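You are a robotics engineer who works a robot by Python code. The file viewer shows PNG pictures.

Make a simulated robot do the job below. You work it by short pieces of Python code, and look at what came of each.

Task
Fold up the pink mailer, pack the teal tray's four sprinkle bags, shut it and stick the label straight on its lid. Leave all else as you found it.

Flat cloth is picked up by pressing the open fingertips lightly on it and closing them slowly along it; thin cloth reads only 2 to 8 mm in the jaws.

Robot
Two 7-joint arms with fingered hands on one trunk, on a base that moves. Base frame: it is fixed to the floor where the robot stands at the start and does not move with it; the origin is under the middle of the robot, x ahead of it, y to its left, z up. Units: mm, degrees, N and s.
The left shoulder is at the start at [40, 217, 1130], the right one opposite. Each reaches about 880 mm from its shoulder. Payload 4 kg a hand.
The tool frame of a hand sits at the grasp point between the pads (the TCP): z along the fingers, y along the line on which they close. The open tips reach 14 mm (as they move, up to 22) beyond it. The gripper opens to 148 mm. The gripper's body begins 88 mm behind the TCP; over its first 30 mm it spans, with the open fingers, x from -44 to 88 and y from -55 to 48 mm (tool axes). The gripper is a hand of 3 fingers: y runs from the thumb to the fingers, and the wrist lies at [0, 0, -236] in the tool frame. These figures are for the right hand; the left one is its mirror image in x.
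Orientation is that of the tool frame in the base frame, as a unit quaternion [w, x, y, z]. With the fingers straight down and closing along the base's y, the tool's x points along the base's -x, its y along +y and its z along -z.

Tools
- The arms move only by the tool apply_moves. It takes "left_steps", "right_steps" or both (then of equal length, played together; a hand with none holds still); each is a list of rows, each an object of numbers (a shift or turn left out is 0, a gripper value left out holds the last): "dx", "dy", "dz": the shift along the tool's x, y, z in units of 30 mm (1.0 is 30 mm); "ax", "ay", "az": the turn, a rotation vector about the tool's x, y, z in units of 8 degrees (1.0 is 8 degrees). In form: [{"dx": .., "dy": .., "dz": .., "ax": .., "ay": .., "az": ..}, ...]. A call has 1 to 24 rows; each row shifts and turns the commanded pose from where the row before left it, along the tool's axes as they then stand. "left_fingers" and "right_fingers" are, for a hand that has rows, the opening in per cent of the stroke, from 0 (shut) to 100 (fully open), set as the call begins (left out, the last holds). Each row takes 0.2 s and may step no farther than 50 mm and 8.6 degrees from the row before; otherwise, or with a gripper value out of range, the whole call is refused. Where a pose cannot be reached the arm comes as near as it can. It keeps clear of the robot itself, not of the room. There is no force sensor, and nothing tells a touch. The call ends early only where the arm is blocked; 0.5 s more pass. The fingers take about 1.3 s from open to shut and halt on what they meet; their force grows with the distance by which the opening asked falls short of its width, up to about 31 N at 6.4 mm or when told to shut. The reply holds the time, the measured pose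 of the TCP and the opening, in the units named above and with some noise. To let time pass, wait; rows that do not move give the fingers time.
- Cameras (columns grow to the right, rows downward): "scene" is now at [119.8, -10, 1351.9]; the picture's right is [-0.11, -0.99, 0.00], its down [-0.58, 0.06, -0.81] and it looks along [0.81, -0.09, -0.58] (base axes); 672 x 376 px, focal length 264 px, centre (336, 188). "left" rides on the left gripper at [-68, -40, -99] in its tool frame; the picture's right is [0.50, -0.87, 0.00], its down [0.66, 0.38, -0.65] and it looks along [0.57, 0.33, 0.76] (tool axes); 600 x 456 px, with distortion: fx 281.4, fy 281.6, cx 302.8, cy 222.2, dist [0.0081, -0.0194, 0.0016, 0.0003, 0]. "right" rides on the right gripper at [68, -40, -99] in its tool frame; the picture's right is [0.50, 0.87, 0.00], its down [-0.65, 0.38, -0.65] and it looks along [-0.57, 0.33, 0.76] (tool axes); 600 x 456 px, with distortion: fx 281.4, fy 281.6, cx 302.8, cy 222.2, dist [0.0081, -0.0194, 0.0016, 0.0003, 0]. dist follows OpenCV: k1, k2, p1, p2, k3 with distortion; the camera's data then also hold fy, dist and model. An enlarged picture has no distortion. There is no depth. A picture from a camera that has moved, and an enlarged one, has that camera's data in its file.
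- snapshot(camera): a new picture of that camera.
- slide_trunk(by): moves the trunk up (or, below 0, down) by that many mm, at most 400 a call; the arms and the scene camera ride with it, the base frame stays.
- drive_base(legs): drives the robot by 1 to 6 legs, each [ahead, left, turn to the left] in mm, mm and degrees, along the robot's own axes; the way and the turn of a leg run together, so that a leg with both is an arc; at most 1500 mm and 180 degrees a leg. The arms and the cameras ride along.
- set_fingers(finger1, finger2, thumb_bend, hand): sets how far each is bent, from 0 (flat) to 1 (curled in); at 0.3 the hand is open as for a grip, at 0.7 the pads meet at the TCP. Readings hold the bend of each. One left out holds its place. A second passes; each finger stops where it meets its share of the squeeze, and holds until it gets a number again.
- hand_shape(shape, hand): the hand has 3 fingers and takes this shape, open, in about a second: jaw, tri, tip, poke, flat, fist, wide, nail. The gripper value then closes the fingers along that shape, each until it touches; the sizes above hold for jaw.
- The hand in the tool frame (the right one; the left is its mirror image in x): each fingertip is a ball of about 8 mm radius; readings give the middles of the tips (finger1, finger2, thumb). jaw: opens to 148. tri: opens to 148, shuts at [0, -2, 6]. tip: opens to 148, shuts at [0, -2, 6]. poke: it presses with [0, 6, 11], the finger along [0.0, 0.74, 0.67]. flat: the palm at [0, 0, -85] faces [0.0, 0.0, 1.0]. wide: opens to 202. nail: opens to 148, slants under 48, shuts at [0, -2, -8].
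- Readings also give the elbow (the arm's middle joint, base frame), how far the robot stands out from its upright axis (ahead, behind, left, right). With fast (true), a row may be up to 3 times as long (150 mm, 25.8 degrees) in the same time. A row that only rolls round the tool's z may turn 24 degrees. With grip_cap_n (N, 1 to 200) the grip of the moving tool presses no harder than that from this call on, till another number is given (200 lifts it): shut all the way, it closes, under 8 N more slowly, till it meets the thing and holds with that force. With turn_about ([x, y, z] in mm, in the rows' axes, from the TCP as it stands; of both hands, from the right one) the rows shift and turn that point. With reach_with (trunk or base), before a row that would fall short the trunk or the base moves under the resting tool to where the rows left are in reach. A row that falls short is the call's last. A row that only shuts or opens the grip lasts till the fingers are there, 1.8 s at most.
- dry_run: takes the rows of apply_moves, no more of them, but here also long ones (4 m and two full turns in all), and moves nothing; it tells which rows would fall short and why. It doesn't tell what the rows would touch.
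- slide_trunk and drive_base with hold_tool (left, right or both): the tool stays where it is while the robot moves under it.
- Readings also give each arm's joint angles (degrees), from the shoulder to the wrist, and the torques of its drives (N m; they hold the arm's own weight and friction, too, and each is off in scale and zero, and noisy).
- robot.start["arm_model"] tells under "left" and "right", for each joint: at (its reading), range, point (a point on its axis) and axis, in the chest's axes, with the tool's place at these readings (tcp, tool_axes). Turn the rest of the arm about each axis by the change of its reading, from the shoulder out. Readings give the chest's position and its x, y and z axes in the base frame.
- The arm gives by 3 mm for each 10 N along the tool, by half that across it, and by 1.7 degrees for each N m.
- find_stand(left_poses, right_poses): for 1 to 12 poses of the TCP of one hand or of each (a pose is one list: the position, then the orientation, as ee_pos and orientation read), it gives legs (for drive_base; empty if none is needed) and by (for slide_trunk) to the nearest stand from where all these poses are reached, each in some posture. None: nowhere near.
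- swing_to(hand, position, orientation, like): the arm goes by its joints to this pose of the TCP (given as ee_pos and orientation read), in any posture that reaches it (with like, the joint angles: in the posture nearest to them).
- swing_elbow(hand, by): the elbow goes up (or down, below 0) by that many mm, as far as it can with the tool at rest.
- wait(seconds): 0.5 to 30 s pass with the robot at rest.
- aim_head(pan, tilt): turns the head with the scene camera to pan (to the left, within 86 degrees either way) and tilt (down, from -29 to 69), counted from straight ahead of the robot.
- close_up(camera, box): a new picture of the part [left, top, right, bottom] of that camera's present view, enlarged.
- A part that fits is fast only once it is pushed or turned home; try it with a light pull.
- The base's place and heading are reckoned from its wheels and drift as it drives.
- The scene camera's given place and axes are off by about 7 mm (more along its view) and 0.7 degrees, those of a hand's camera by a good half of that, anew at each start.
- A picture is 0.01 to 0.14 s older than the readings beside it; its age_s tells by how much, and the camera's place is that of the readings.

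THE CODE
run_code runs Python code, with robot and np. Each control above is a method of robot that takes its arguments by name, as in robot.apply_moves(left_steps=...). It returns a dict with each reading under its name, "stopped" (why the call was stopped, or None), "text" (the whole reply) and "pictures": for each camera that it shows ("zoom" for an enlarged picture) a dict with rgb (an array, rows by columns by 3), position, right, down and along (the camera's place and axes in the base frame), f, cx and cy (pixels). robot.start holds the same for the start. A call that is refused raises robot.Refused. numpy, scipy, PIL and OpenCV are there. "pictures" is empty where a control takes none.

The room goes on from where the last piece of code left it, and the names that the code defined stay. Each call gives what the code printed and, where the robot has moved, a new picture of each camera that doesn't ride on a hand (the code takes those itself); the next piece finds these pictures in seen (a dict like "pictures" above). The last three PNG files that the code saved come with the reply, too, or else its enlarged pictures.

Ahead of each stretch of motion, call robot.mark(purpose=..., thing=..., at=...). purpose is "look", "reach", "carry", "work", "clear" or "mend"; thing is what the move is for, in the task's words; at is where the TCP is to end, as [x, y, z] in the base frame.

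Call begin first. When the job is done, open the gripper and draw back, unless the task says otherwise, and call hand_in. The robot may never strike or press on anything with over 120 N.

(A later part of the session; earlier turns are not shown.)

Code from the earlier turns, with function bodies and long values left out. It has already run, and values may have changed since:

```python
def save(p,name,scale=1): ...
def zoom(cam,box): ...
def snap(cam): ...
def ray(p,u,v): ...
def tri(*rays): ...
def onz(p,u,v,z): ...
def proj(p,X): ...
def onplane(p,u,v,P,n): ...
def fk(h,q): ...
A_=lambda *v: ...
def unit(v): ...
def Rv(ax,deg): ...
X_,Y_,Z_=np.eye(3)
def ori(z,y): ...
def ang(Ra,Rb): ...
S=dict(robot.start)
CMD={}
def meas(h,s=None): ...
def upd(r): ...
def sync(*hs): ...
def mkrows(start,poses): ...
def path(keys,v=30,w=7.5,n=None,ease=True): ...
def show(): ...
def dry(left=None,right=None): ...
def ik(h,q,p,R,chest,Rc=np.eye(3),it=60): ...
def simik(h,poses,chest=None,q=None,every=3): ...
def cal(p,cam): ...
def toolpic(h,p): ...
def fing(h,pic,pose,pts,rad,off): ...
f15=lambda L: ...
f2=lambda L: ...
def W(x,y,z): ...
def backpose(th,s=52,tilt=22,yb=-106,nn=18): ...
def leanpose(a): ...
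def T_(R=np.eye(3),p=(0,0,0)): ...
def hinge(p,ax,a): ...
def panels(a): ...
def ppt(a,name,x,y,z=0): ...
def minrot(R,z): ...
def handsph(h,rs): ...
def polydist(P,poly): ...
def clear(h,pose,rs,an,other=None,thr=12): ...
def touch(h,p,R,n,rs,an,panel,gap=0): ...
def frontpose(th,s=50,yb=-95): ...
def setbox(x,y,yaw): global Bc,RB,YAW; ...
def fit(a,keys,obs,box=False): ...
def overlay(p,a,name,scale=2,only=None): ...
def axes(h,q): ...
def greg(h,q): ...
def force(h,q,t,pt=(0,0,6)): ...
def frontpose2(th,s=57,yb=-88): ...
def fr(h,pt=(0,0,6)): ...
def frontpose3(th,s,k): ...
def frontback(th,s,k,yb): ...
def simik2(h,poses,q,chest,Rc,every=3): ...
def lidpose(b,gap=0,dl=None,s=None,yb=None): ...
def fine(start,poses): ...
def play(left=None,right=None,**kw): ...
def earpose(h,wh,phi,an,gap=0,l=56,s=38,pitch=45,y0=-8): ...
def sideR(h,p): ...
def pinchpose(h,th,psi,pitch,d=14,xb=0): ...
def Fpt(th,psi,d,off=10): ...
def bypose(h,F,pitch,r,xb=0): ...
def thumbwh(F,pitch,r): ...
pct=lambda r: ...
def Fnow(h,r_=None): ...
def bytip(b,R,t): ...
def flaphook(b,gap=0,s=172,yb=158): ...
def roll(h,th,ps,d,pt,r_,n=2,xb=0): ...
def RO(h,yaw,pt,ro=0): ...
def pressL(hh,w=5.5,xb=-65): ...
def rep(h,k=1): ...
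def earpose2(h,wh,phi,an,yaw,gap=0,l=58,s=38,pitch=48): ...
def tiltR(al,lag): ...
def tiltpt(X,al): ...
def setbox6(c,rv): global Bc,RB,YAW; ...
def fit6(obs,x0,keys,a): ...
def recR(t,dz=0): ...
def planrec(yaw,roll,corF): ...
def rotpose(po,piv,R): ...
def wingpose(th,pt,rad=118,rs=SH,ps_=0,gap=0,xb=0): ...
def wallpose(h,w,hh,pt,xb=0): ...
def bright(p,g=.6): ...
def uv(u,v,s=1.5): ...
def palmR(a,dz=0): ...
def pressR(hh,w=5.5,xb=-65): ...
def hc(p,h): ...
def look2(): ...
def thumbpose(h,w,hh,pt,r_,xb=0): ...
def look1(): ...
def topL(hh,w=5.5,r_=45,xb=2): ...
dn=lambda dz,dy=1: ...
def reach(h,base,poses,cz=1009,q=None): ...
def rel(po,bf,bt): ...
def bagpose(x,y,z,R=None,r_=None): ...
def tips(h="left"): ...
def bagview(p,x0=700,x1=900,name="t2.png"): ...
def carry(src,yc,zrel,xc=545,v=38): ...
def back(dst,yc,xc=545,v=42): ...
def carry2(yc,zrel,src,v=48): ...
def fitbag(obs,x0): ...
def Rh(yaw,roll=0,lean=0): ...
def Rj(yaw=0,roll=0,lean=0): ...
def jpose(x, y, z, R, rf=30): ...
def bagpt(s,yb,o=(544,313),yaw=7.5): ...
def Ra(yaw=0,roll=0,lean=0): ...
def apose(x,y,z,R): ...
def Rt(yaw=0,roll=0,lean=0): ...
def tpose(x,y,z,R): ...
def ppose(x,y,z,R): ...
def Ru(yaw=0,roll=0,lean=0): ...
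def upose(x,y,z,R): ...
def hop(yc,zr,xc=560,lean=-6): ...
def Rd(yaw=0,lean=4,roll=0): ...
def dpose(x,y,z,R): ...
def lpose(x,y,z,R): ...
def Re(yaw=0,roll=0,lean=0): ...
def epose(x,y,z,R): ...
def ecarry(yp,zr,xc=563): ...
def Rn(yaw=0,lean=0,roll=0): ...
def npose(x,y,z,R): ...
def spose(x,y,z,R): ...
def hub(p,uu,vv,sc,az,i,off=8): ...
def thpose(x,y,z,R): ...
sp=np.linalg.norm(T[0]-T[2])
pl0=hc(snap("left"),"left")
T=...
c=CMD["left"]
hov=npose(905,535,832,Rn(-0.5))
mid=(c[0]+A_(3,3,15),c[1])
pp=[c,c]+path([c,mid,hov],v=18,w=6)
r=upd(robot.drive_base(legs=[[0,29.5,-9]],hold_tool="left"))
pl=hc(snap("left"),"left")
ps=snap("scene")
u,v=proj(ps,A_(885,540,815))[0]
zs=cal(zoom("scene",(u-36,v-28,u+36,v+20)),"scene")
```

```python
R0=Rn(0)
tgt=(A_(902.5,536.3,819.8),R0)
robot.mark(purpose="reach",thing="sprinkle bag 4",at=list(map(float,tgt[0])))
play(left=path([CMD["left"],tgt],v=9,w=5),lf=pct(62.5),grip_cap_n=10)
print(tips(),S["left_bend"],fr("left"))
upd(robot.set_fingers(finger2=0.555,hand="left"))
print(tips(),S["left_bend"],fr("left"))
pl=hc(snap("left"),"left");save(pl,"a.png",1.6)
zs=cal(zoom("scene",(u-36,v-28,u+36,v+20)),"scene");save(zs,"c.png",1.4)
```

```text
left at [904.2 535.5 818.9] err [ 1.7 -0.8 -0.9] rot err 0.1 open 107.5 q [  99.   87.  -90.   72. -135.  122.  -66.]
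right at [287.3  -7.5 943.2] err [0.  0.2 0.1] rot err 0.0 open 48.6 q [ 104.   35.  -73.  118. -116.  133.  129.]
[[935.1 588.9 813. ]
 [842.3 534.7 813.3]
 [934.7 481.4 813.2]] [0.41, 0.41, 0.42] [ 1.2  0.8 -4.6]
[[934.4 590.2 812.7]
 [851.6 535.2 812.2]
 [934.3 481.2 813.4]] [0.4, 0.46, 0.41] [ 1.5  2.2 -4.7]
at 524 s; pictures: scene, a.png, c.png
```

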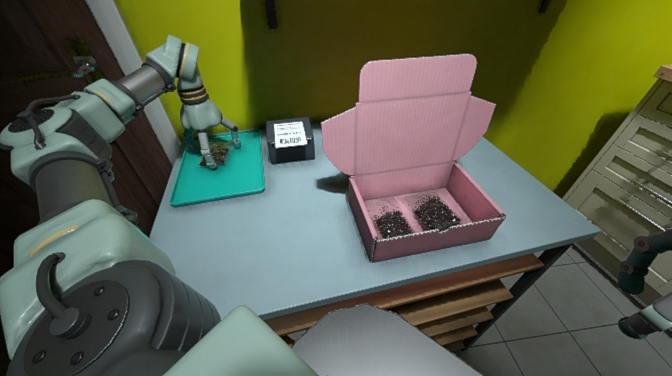

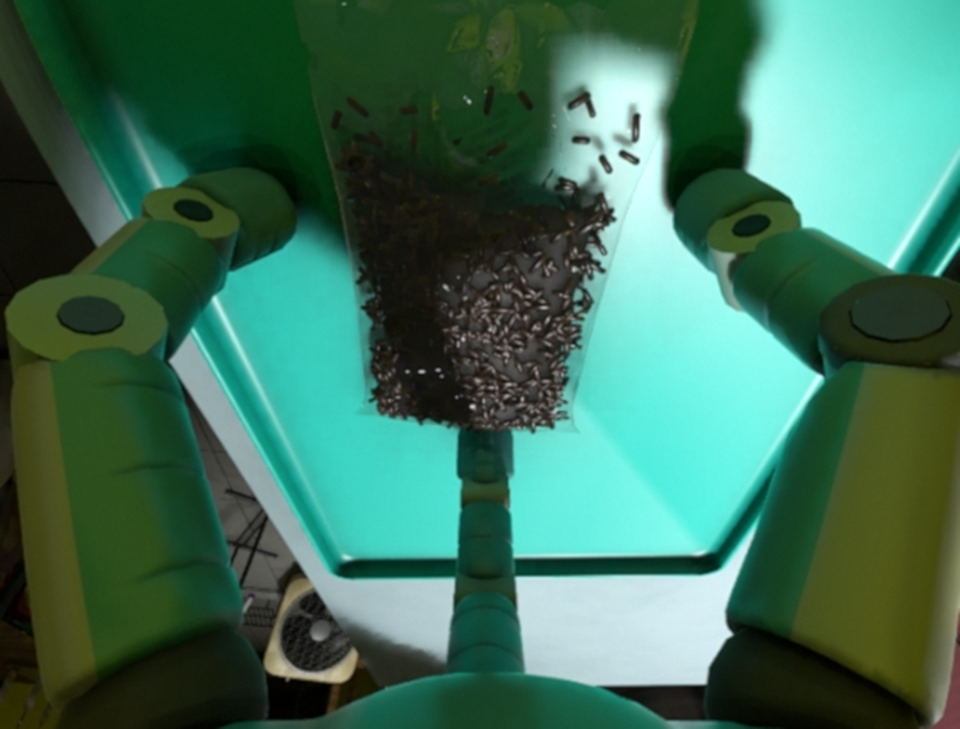

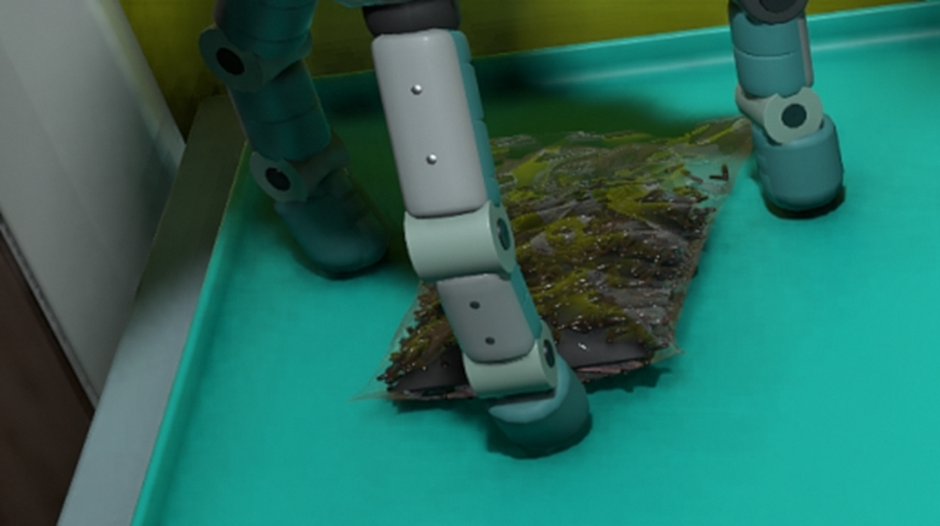

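```python
c=CMD["left"]
k1=(c[0]+A_(0,0,1.0),c[1]);k2=(c[0]+A_(3,-2.5,1.0),Rn(2))
play(left=[k1,k1]+path([k1,k2],n=3))
print(tips(),S["left_bend"],fr("left"))
pl=hc(snap("left"),"left");save(pl,"a.png",1.6)
zs=cal(zoom("scene",(u-36,v-28,u+36,v+20)),"scene");save(zs,"c.png",1.4)
```

```text
left at [905.6 535.8 819.9] err [ 0.1  2.  -0.9] rot err 0.3 open 93.6 q [  99.   87.  -90.   71. -135.  123.  -65.]
right at [287.6  -7.5 943.1] err [0.3 0.2 0. ] rot err 0.0 open 48.6 q [ 104.   35.  -73.  118. -116.  133.  129.]
[[934.7 591.6 813.5]
 [865.5 534.  814.1]
 [937.8 482.7 814.3]] [0.4, 0.52, 0.42] [ 0.2  1.  -2.7]
at 525 s; pictures: scene, a.png, c.png
```

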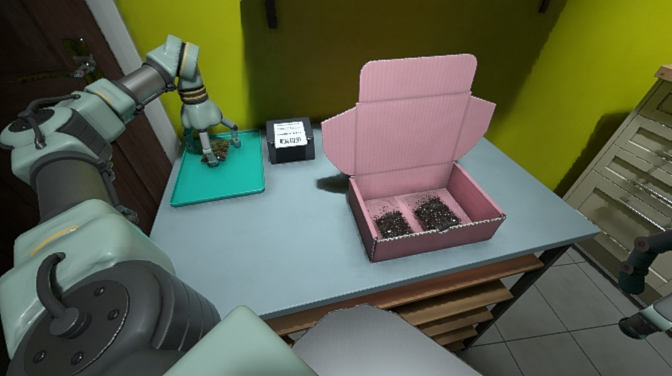

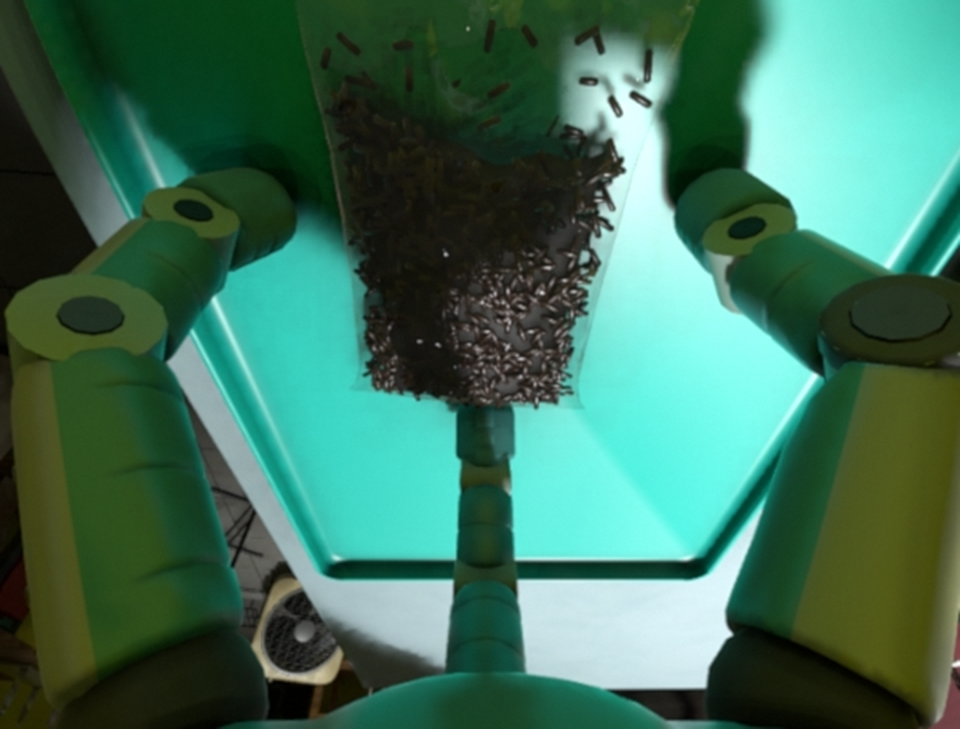

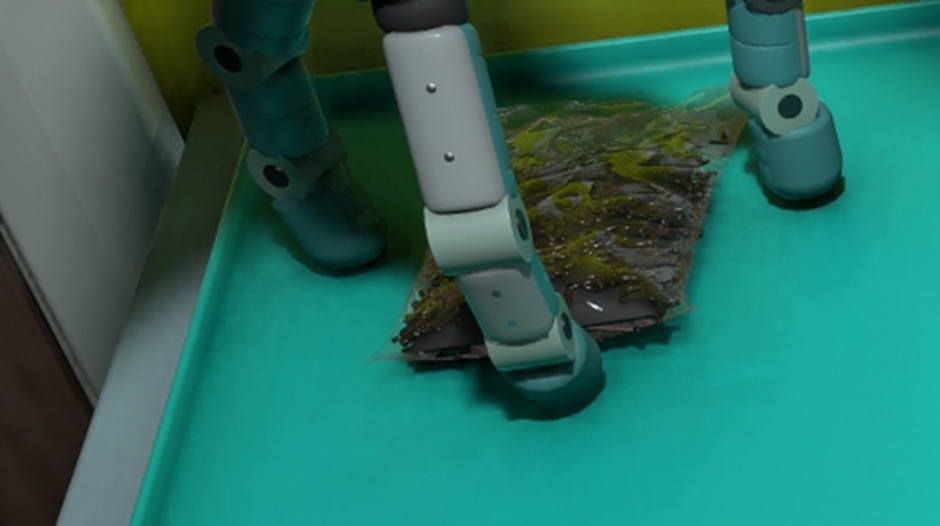

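```python
a=tri(ray(pl,*uv(349,388,1.6)),ray(zs,*uv(366,359,1.4)))[0];b=tri(ray(pl,*uv(583,409,1.6)),ray(zs,*uv(693,308,1.4)))[0]
print(a,b,(a+b)/2,np.degrees(np.arctan2(b[0]-a[0],a[1]-b[1])))
print("edges far",onz(pl,*uv(297,10,1.6),808),onz(pl,*uv(697,10,1.6),812))
print("edges at tips",onz(pl,*uv(338,215,1.6),809),onz(pl,*uv(621,215,1.6),813))
print("far seam",onz(zs,*uv(520,103,1.4),806),onz(zs,*uv(735,87,1.4),808),"rim",onz(zs,*uv(650,38,1.4),814))
print(proj(zs,tips())*1.4, proj(pl,tips())*1.6)
```

```text
[876.8 577.1 811.8] [873.4 499.6 816.6] [875.1 538.4 814.2] -2.494895292764691
edges far [977.7 571.6 808. ] [980.3 494.5 812. ]
edges at tips [936.  570.7 809. ] [939.8 500.1 813. ]
far seam [999.2 557.2 806. ] [990.6 499.9 808. ] rim [1011.9  522.1  814. ]
[[336.7 226.5]
 [546.5 352.9]
 [784.5 162.3]] [[248.6 224.7]
 [476.4 416.9]
 [689.7 226. ]]
at 525 s; pictures: none, as the robot has not moved
```

```python
upd(robot.set_fingers(finger1=0.438,hand="left"))
print(tips(),S["left_bend"],fr("left"))
c=CMD["left"]
Mt=A_(0,0,6.5)+c[1].T@(Rv(Z_,2)@A_(28,0,0))
m0=c[0]+c[1]@Mt
def spose(d,dy,dz,psi,l):
    R=Rv(Y_,l)@Rn(psi,0);return m0+A_(d,dy,dz)-R@Mt,R
pp=[spose(*k) for k in ((3,-0.5,0,3,0),(6.5,-1,0,4,0),(9,-1,0,4,0),(10,-1,0,4,1.5),(11,-1,0.1,4,4.5),(11.8,-1,0.2,4,8),(12.5,-1,0.3,4,11.5),(13,-1,0.3,4,14))]
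dry(pp)
play(left=pp)
print(tips(),S["left_bend"],fr("left"))
pl=hc(snap("left"),"left");save(pl,"a.png",1.6)
zs=cal(zoom("scene",(u-36,v-28,u+36,v+20)),"scene");save(zs,"c.png",1.4)
```

```text
[[932.6 588.3 814.1]
 [868.7 535.  814.2]
 [938.3 482.9 814.4]] [0.43, 0.54, 0.42] [ 0.8  1.  -2. ]
every row is in reach
left fingertips at the last pose, as now bent (base frame): [[945.0, 585.0, 815.0], [884.0, 530.0, 830.0], [954.0, 481.0, 813.0]]
left at [920.1 531.5 827.1] err [-0.9 -0.3 -0.6] rot err 1.2 open 88.4 q [ 102.   72.  -97.   39. -138.  137.  -89.]
right at [286.1  -6.4 944.1] err [-1.2  1.3  1. ] rot err 0.1 open 48.6 q [ 104.   35.  -73.  118. -116.  133.  129.]
[[944.1 583.  815.1]
 [882.7 529.4 829.6]
 [952.4 479.7 814.2]] [0.43, 0.54, 0.42] [ 7.2 13.2  5.6]
at 528 s; pictures: scene, a.png, c.png
```

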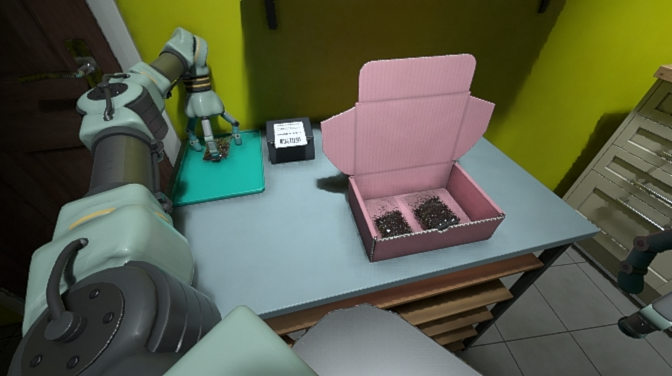

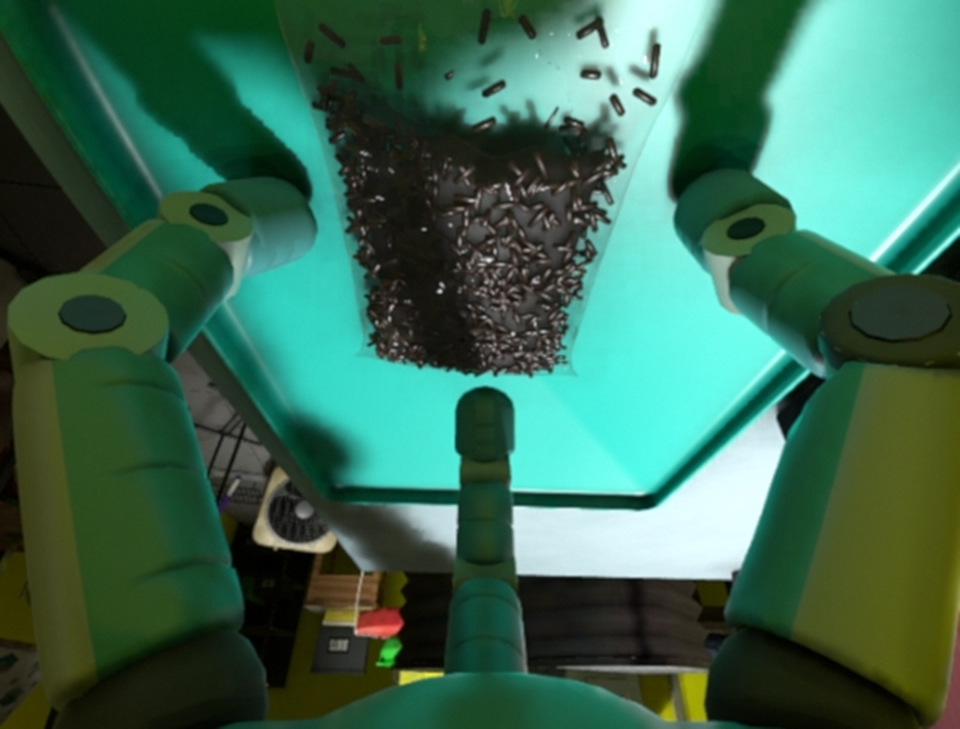

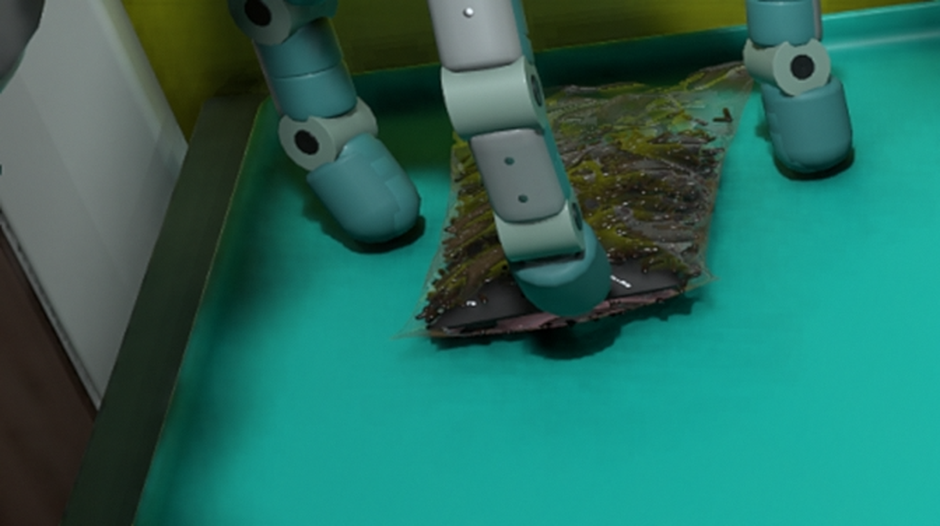

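```python
ps=snap("scene")
P,R=meas("left");wr=P+R@A_(0,0,-236);print(wr,S["left_joint angles"],S["left_joint torques"],S["left_elbow"])
print([j["range"] for j in robot.start["arm_model"]["left"]["joints"]] if "joints" in robot.start["arm_model"]["left"] else robot.start["arm_model"]["left"])
uu,vv=proj(ps,wr)[0]
z=zoom("scene",(max(uu-100,0),max(vv-60,0),uu+100,vv+80));save(z,"b.png",1.3)
a=tri(ray(pl,*uv(356,355,1.6)),ray(zs,*uv(394,337,1.4)))[0];b=tri(ray(pl,*uv(578,376,1.6)),ray(zs,*uv(718,281,1.4)))[0]
print(a,b,(a+b)/2,np.degrees(np.arctan2(b[0]-a[0],a[1]-b[1])))
print("far seam",onz(zs,*uv(560,88,1.4),806),onz(zs,*uv(745,62,1.4),808),"rim",onz(zs,*uv(650,38,1.4),814))
print("wall foot",onz(zs,*uv(225,97,1.4),799))
```

```text
[ 972.6  532.9 1057.2] [101.7, 72.2, -97.1, 38.8, -138.2, 136.8, -89.1] [14.71, -4.21, 5.05, -1.4, -1.24, -2.45, 0.1] [696.1, 587.1, 1033.6]
{'at': [93.24, 54.71, -75.87, 127.59, -123.72, 127.48, -61.09], 'range': [[-66.0, 170.0], [-23.0, 147.0], [-147.0, 147.0], [2.0, 144.0], [-164.0, 164.0], [-164.0, 164.0], [-172.0, 172.0]], 'point': [[35.2, 145.9, 1.0], [35.2, 216.1, 1.1], [98.4, 305.5, 4.9], [269.1, 497.4, 22.8], [320.4, 422.8, 47.6], [370.0, 244.9, 87.1], [370.5, 244.8, 32.1]], 'axis': [[0.0, -1.0, -0.0004], [-0.0607, -0.0004, 0.9982], [-0.5766, -0.8162, -0.0354], [0.2578, -0.1406, -0.9559], [-0.2625, 0.9419, -0.2094], [0.4146, 0.7583, 0.503], [-0.0087, 0.001, 1.0]], 'slides': [False, False, False, False, False, False, False], 'tcp': [372.1, 244.6, -148.6], 'tool_axes': [[-1.0, 0.0004, -0.0087], [0.0004, 1.0, -0.001], [0.0087, -0.001, -1.0]]}
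[886.7 573.8 810.9] [886.  495.7 815.1] [886.3 534.7 813. ] -0.5192469703275565
far seam [1005.7  548.   806. ] [1004.4  498.5  808. ] rim [1013.   522.7  814. ]
wall foot [1035.3  642.   799. ]
at 528 s; pictures: b.png
```

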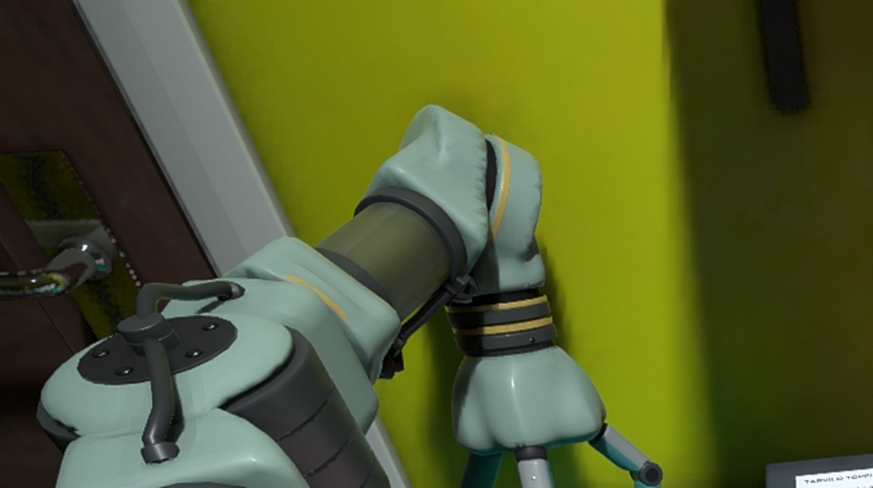

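```python
hov=epose(929,474,836,Re(0,15,0))
c=CMD["left"]
mid=(c[0]+A_(-4,-6,16),Rv(Y_,5)@Rn(10))
p1=path([c,mid,hov],v=22,w=7)
keys=[hov,epose(929,475,813.5,Re(0,15,0)),epose(915,529,813.5,Re(0,15,0)),epose(915,536,817,Re(0,35,0)),epose(915,543,820,Re(0,45,0)),epose(915,569,822.5,Re(0,45,0))]
p2=path(keys,v=25,w=8)
print(len(p1),len(p2))
r=dry(p1+p2)
print(r["text"])
```

```text
7 9
every row is in reach
left fingertips at the last pose, as now bent (base frame): [[915.0, 620.0, 873.0], [883.0, 567.0, 819.0], [969.0, 558.0, 810.0]]
every row is in reach
left fingertips at the last pose, as now bent (base frame): [[915.0, 620.0, 873.0], [883.0, 567.0, 819.0], [969.0, 558.0, 810.0]]
at 528 s; pictures: scene
```

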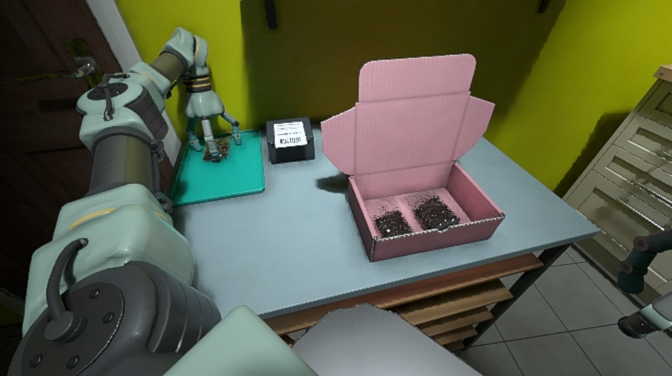

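```python
robot.mark(purpose="mend",thing="sprinkle bag 4",at=list(map(float,hov[0])))
play(left=p1,grip_cap_n=18)
upd(robot.set_fingers(finger1=0.29,finger2=0.58,thumb_bend=0.58,hand="left"))
print(tips(),S["left_bend"],fr("left"))
pl=hc(snap("left"),"left");save(pl,"a.png",1.6)
zs=cal(zoom("scene",(u-42,v-32,u+42,v+24)),"scene");save(zs,"c.png",1.4)
```

```text
left at [929.6 489.  844.8] err [ 0.6  2.1 -1.2] rot err 0.4 open 88.4 q [ 104.   72.  -98.   62. -151.  136.  -42.]
right at [286.6  -6.9 944.1] err [-0.7  0.8  1. ] rot err 0.2 open 48.6 q [ 104.   35.  -73.  118. -117.  133.  129.]
[[929.7 562.7 856.9]
 [901.3 474.4 834.4]
 [957.3 474.6 835.5]] [0.34, 0.57, 0.57] [-0.8  1.3 -0.3]
at 531 s; pictures: scene, a.png, c.png
```

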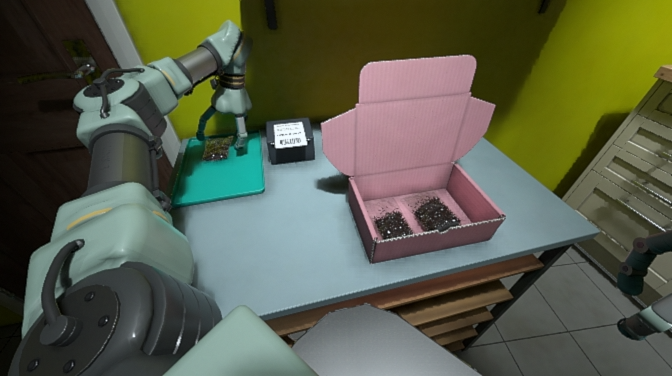

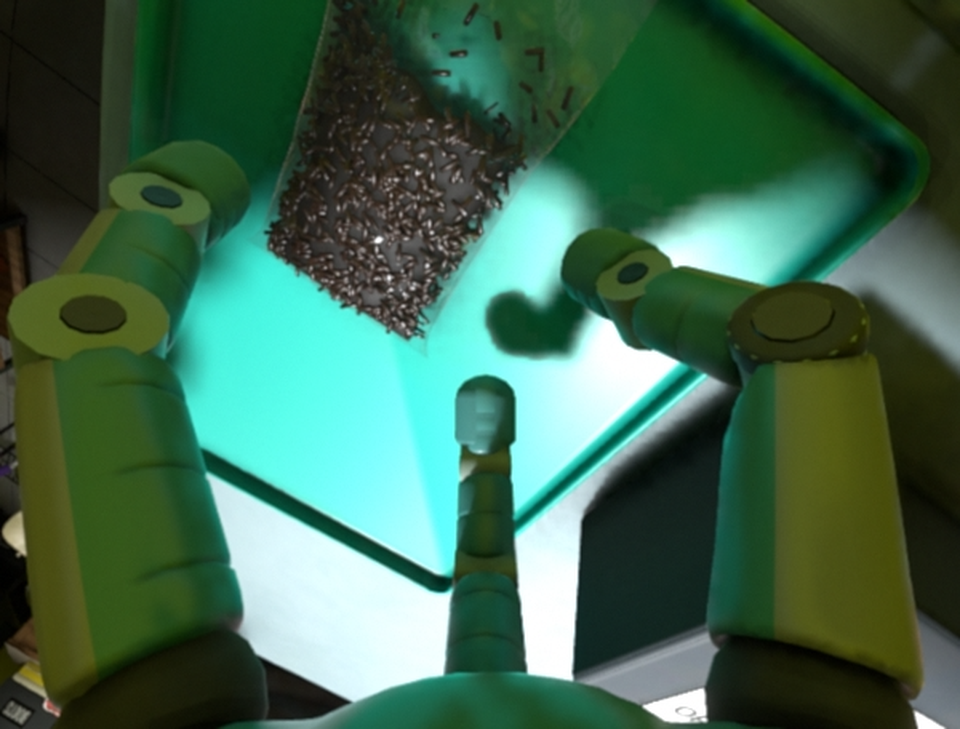

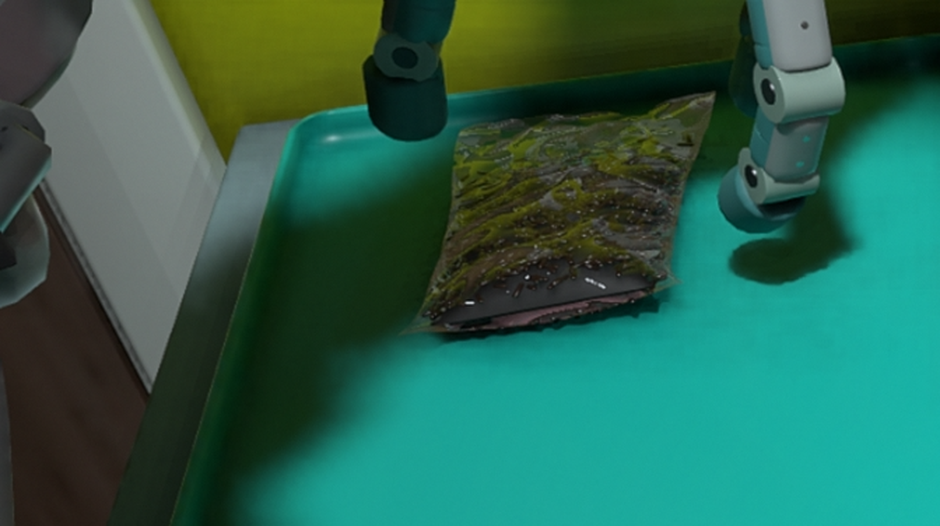

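```python
R15=Re(0,15,0)
c=CMD["left"]
pp=path([c,epose(930,475,820,R15),epose(930,480,814.0,R15)],v=12)+path([epose(930,480,814.0,R15),epose(928,490,814.0,R15),epose(917,527,814.0,R15)],v=11)
robot.mark(purpose="reach",thing="sprinkle bag 4",at=list(map(float,pp[-1][0])))
play(left=pp)
print(tips(),S["left_bend"],fr("left"))
pl=hc(snap("left"),"left");save(pl,"a.png",1.6)
zs=cal(zoom("scene",(u-48,v-32,u+30,v+20)),"scene");save(zs,"c.png",1.4)
```

```text
left at [918.  538.1 824.6] err [ 1.  -1.8  0.6] rot err 0.4 open 87.6 q [ 107.   80. -102.   68. -148.  131.  -40.]
right at [286.5  -6.7 944.4] err [-0.8  1.   1.3] rot err 0.2 open 48.6 q [ 104.   35.  -73.  118. -116.  133.  129.]
[[917.8 621.2 840.6]
 [889.8 524.  814.3]
 [944.6 524.6 814.7]] [0.28, 0.57, 0.58] [-0.9  1.3 -5.3]
at 534 s; pictures: scene, a.png, c.png
```

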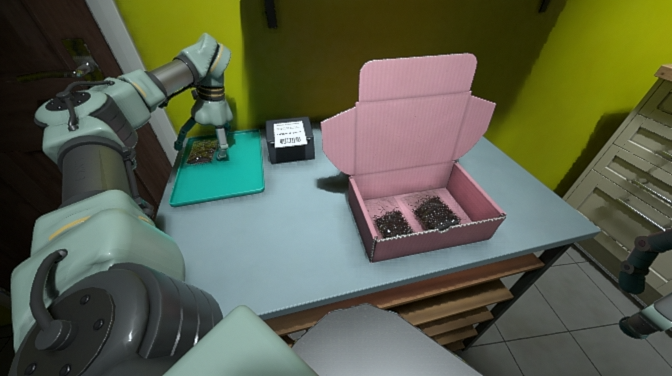

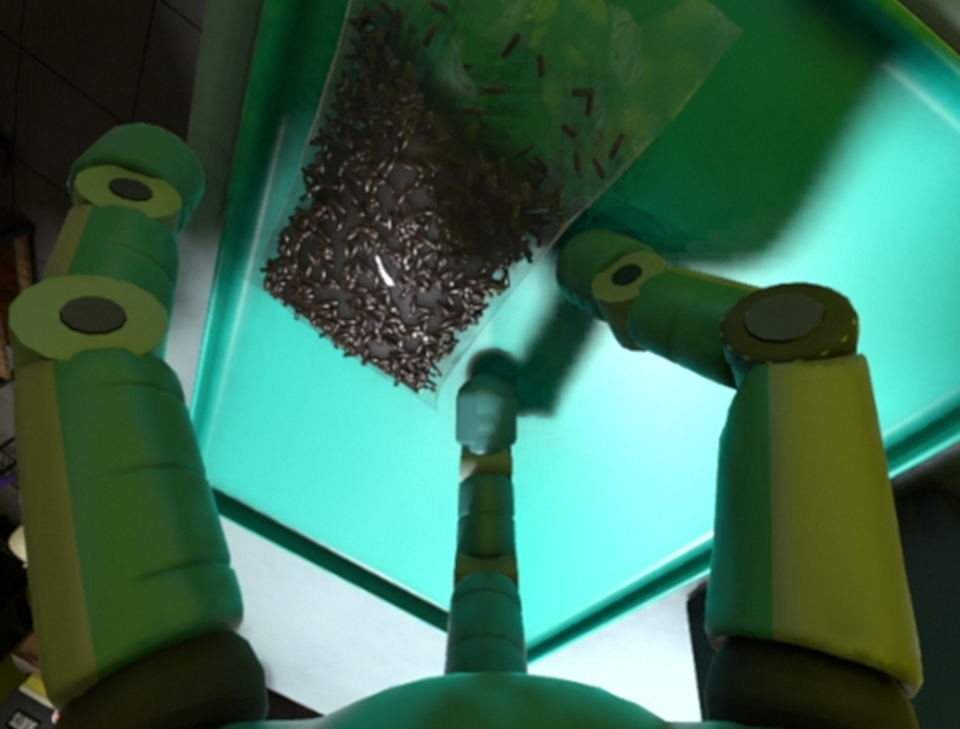

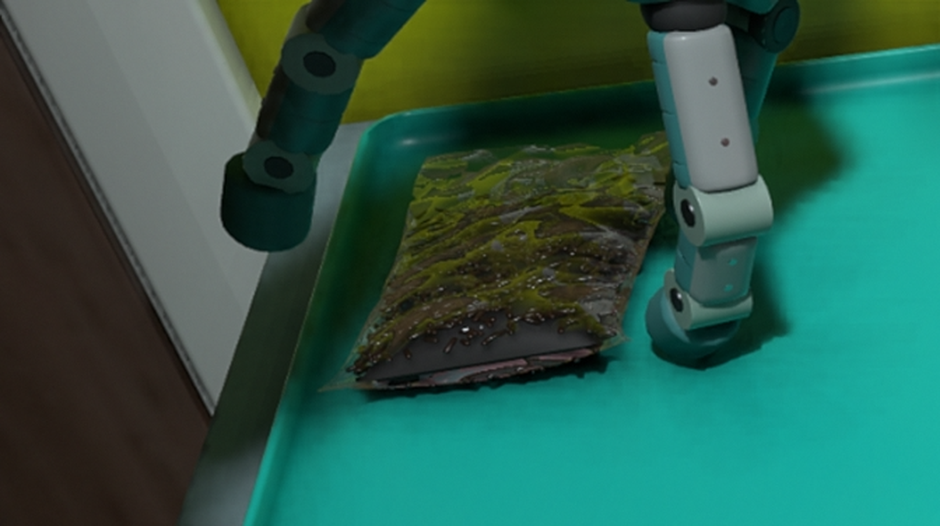

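```python
a=tri(ray(pl,*uv(245,277,1.6)),ray(zs,*uv(320,390,1.4)));b=tri(ray(pl,*uv(439,412,1.6)),ray(zs,*uv(627,340,1.4)));f_=tri(ray(pl,*uv(742,30,1.6)),ray(zs,*uv(667,130,1.4)))
print(a,b,f_,sep="\n")
print("fl",onz(zs,*uv(425,155,1.4),803))
print("rim outer top (scene)",onz(zs,*uv(283,390,1.4),811),onz(zs,*uv(352,170,1.4),811))
print("rim outer top (hand)",onz(pl,*uv(212,275,1.6),814),onz(pl,*uv(255,50,1.6),814))
print(proj(zs,tips())*1.4, proj(pl,tips())*1.6)
z2=zoom("left",(110,60,330,290));save(z2,"a.png",1.3)
z4=zoom("scene",(u-34,v-18,u+12,v+12));save(z4,"c.png",1.4)
```

```text
(array([877.9, 613.3, 811.1]), [1.2055640535712009, 1.2055640535711225])
(array([874.8, 535.5, 815.5]), [0.21325362651837595, 0.21325362651844718])
(array([1002.1,  536.2,  805. ]), [4.670610994797808, 4.670610994797644])
fl [1004.5  608.9  803. ]
rim outer top (scene) [879.5 621.2 811. ] [986.6 623.  811. ]
rim outer top (hand) [873.  623.7 814. ] [944.4 625.  814. ]
[[266.2 211. ]
 [678.4 304.8]
 [694.6 192.9]] [[169.8 177.4]
 [488.4 400.5]
 [589.9 277.7]]
at 534 s; pictures: a.png, c.png
```

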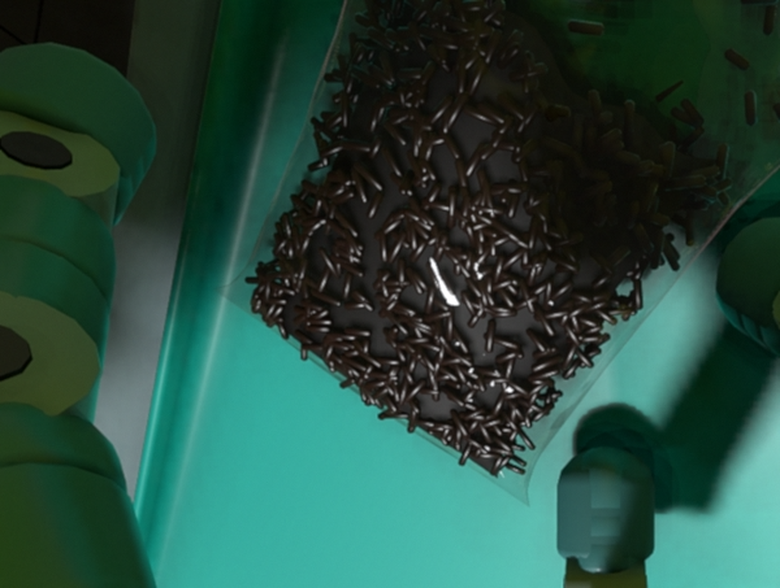

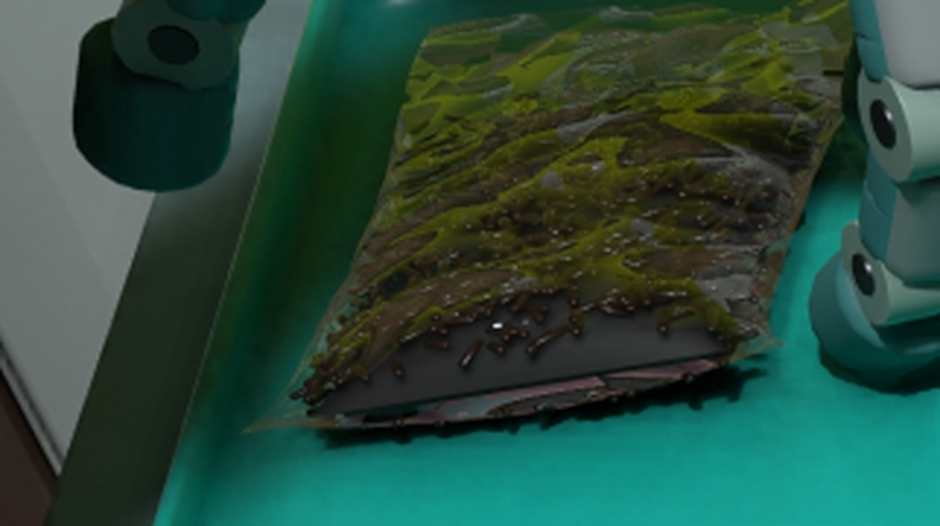

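```python
pp=[epose(917,y,z,Re(0,r_,0)) for y,z,r_ in ((529,814.5,18),(532,815.5,24),(535,816.5,30),(538,818,36),(541,819.5,41))]
robot.mark(purpose="reach",thing="sprinkle bag 4",at=list(map(float,pp[-1][0])))
play(left=pp)
print(tips(),S["left_bend"],fr("left"))
pl=hc(snap("left"),"left");save(pl,"a.png",1.6)
zs=cal(zoom("scene",(u-48,v-32,u+30,v+20)),"scene");save(zs,"c.png",1.4)
```

```text
left at [918.2 548.  833.8] err [ 1.2 -0.2 -0.3] rot err 0.3 open 88.9 q [ 116.   67. -130.   66. -156.  138.  -40.]
right at [286.5  -6.4 944.6] err [-0.8  1.3  1.5] rot err 0.2 open 48.6 q [ 105.   35.  -73.  118. -116.  134.  129.]
[[917.9 615.6 884.7]
 [890.9 538.9 819.9]
 [945.8 540.6 818.5]] [0.28, 0.58, 0.57] [-1.9  1.8 -0.9]
at 535 s; pictures: scene, a.png, c.png
```

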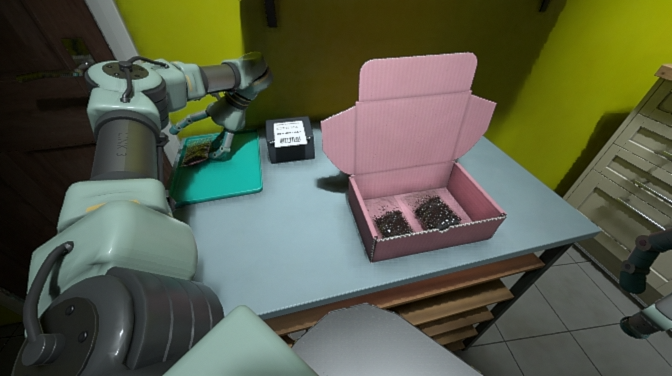

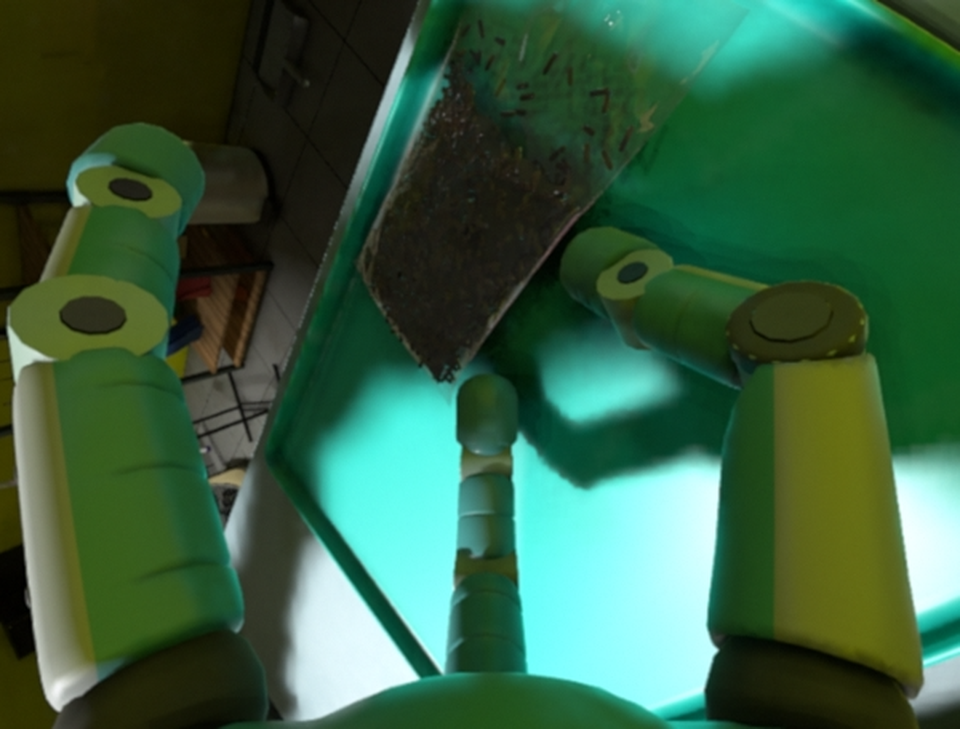

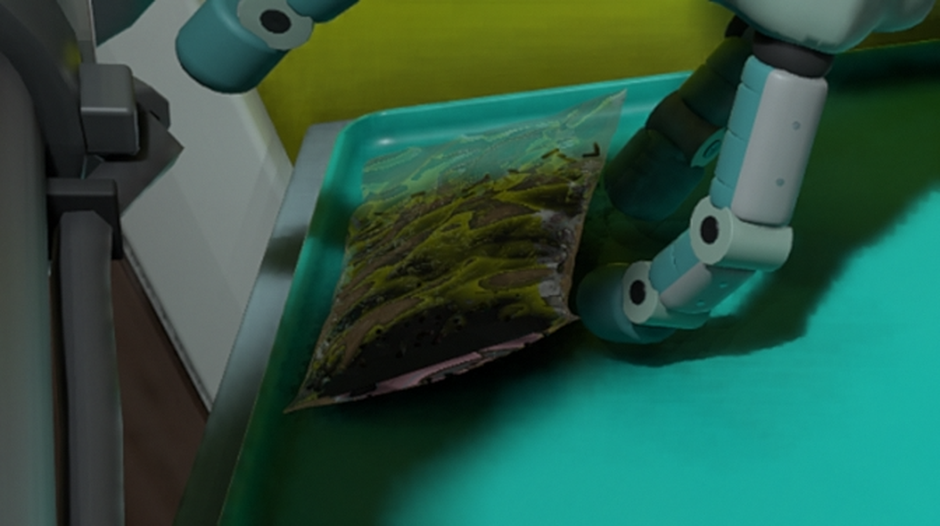

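```python
a=tri(ray(pl,*uv(355,265,1.6)),ray(zs,*uv(284,412,1.4)));b=tri(ray(pl,*uv(450,403,1.6)),ray(zs,*uv(580,318,1.4)));f_=tri(ray(pl,*uv(747,10,1.6)),ray(zs,*uv(627,89,1.4)))
print(a,b,f_,sep="\n")
print("rim outer top (scene)",onz(zs,*uv(251,412,1.4),811),onz(zs,*uv(328,170,1.4),811),"table edge",onz(zs,*uv(208,412,1.4),796))
print(proj(zs,tips())*1.4, proj(pl,tips())*1.6)
z2=zoom("left",(230,100,430,290));save(z2,"a.png",1.3)
z4=zoom("scene",(u-30,v-18,u+16,v+12));save(z4,"c.png",1.4)
```

```text
(array([876.6, 622.6, 805.4]), [0.4717180642224107, 0.4717180642223267])
(array([879.9, 546.8, 819.9]), [0.994600489401117, 0.9946004894011536])
(array([1008.9,  550. ,  813.2]), [0.43445061831805154, 0.4344506183183273])
rim outer top (scene) [869.8 626.5 811. ] [986.2 628.9 811. ] table edge [894.9 647.7 796. ]
[[216.3  54.3]
 [611.8 289.1]
 [629.2 182.8]] [[162.1 179.1]
 [481.6 401.7]
 [581.5 273.3]]
at 535 s; pictures: a.png, c.png
```

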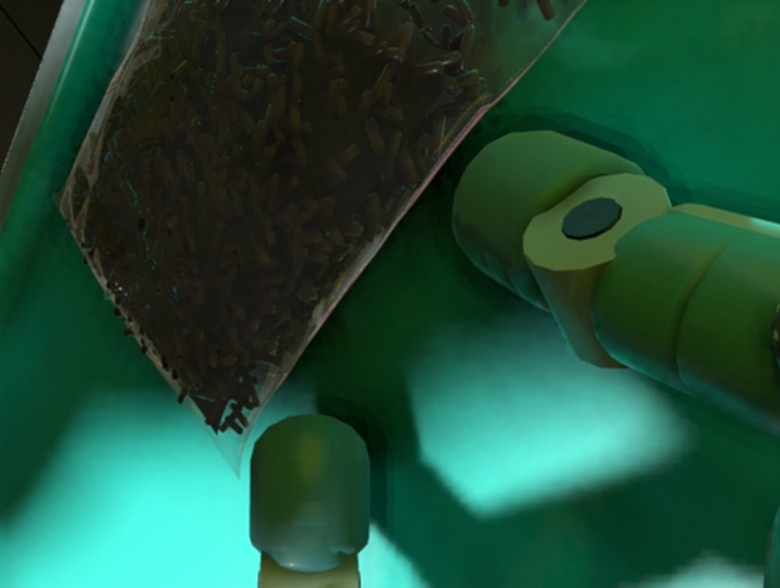

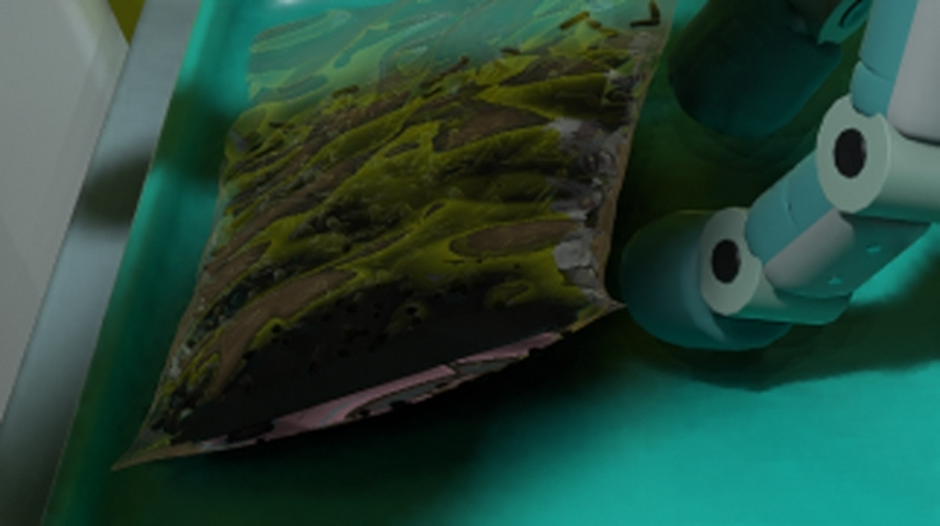

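```python
def arc(R_,th,roll=41): return epose(917,625.3-R_*np.cos(np.radians(th)),804.8+R_*np.sin(np.radians(th)),Re(0,roll,0))
pp=[arc(*k) for k in ((84.6,13,42),(83.6,18,43),(82.5,24,44),(81.3,30,44),(79.8,35,44),(77,38.5,44))]
dry(pp)
play(left=pp)
print(tips(),S["left_bend"],fr("left"))
pl=hc(snap("left"),"left");save(pl,"a.png",1.6)
zs=cal(zoom("scene",(u-48,v-40,u+30,v+12)),"scene");save(zs,"c.png",1.4)
```

```text
every row is in reach
left fingertips at the last pose, as now bent (base frame): [[918.0, 636.0, 922.0], [891.0, 564.0, 852.0], [945.0, 564.0, 851.0]]
left at [917.7 570.8 868. ] err [ 0.7 -0.7  0.3] rot err 0.2 open 89.0 q [ 124.   67. -138.   67. -161.  143.  -46.]
right at [286.5  -6.4 944.5] err [-0.8  1.3  1.4] rot err 0.2 open 48.6 q [ 105.   35.  -73.  118. -116.  134.  129.]
[[917.2 635.6 922.5]
 [889.4 562.8 852.2]
 [945.3 564.3 852.3]] [0.28, 0.56, 0.57] [-2.8  1.4  0.6]
at 537 s; pictures: scene, a.png, c.png
```

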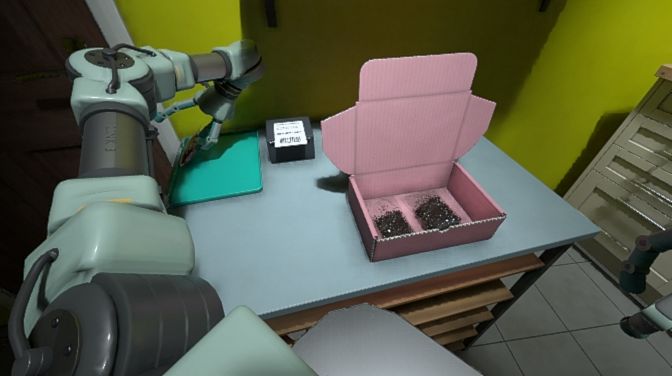

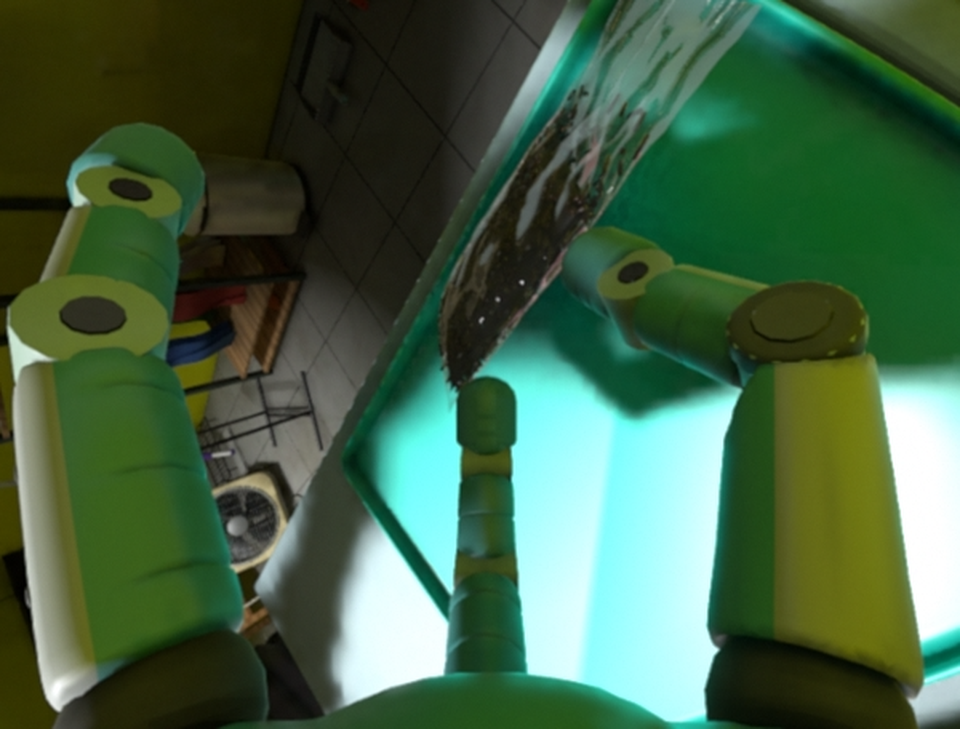

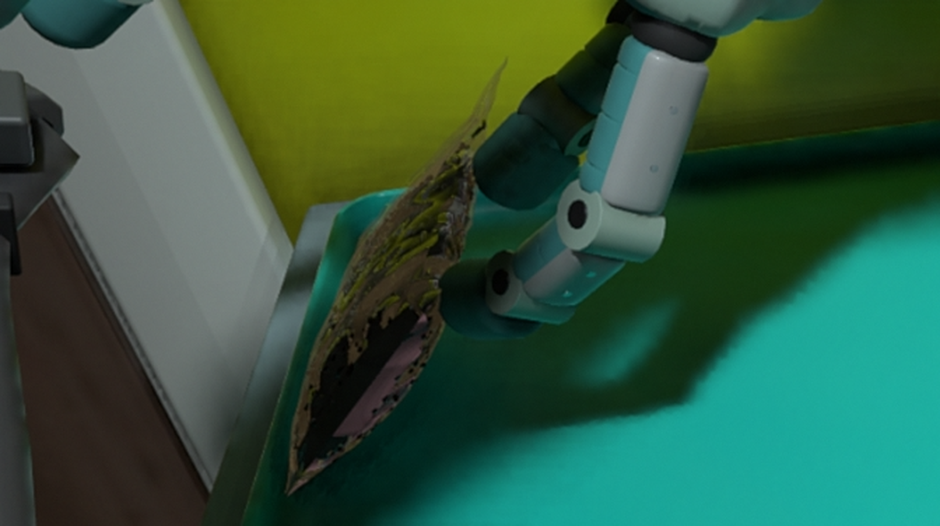

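```python
b=tri(ray(pl,*uv(452,405,1.6)),ray(zs,*uv(455,262,1.4)))
print("nr",b,"nl",onz(zs,*uv(287,495,1.4),803),"fr",onplane(zs,*uv(507,56,1.4),A_(1008,0,0),X_) if True else 0)
print("rim outer top (scene)",onz(zs,*uv(250,495,1.4),811),onz(zs,*uv(322,255,1.4),811))
print(proj(zs,tips())*1.4, proj(pl,tips())*1.6)
z4=zoom("scene",(u-34,v-30,u+12,v+10));save(z4,"c.png",1.2)
```

```text
nr (array([885.6, 566.5, 861.5]), [3.1946377029007715, 3.1946377029010624]) nl [878.7 622.8 803. ] fr [1008.   569.8  853.4]
rim outer top (scene) [868.9 626.7 811. ] [984.4 630.3 811. ]
[[ 59.4   6. ]
 [471.1 280.5]
 [496.4 168.1]] [[172.7 180.9]
 [489.  402.5]
 [590.3 274.9]]
at 537 s; pictures: c.png
```

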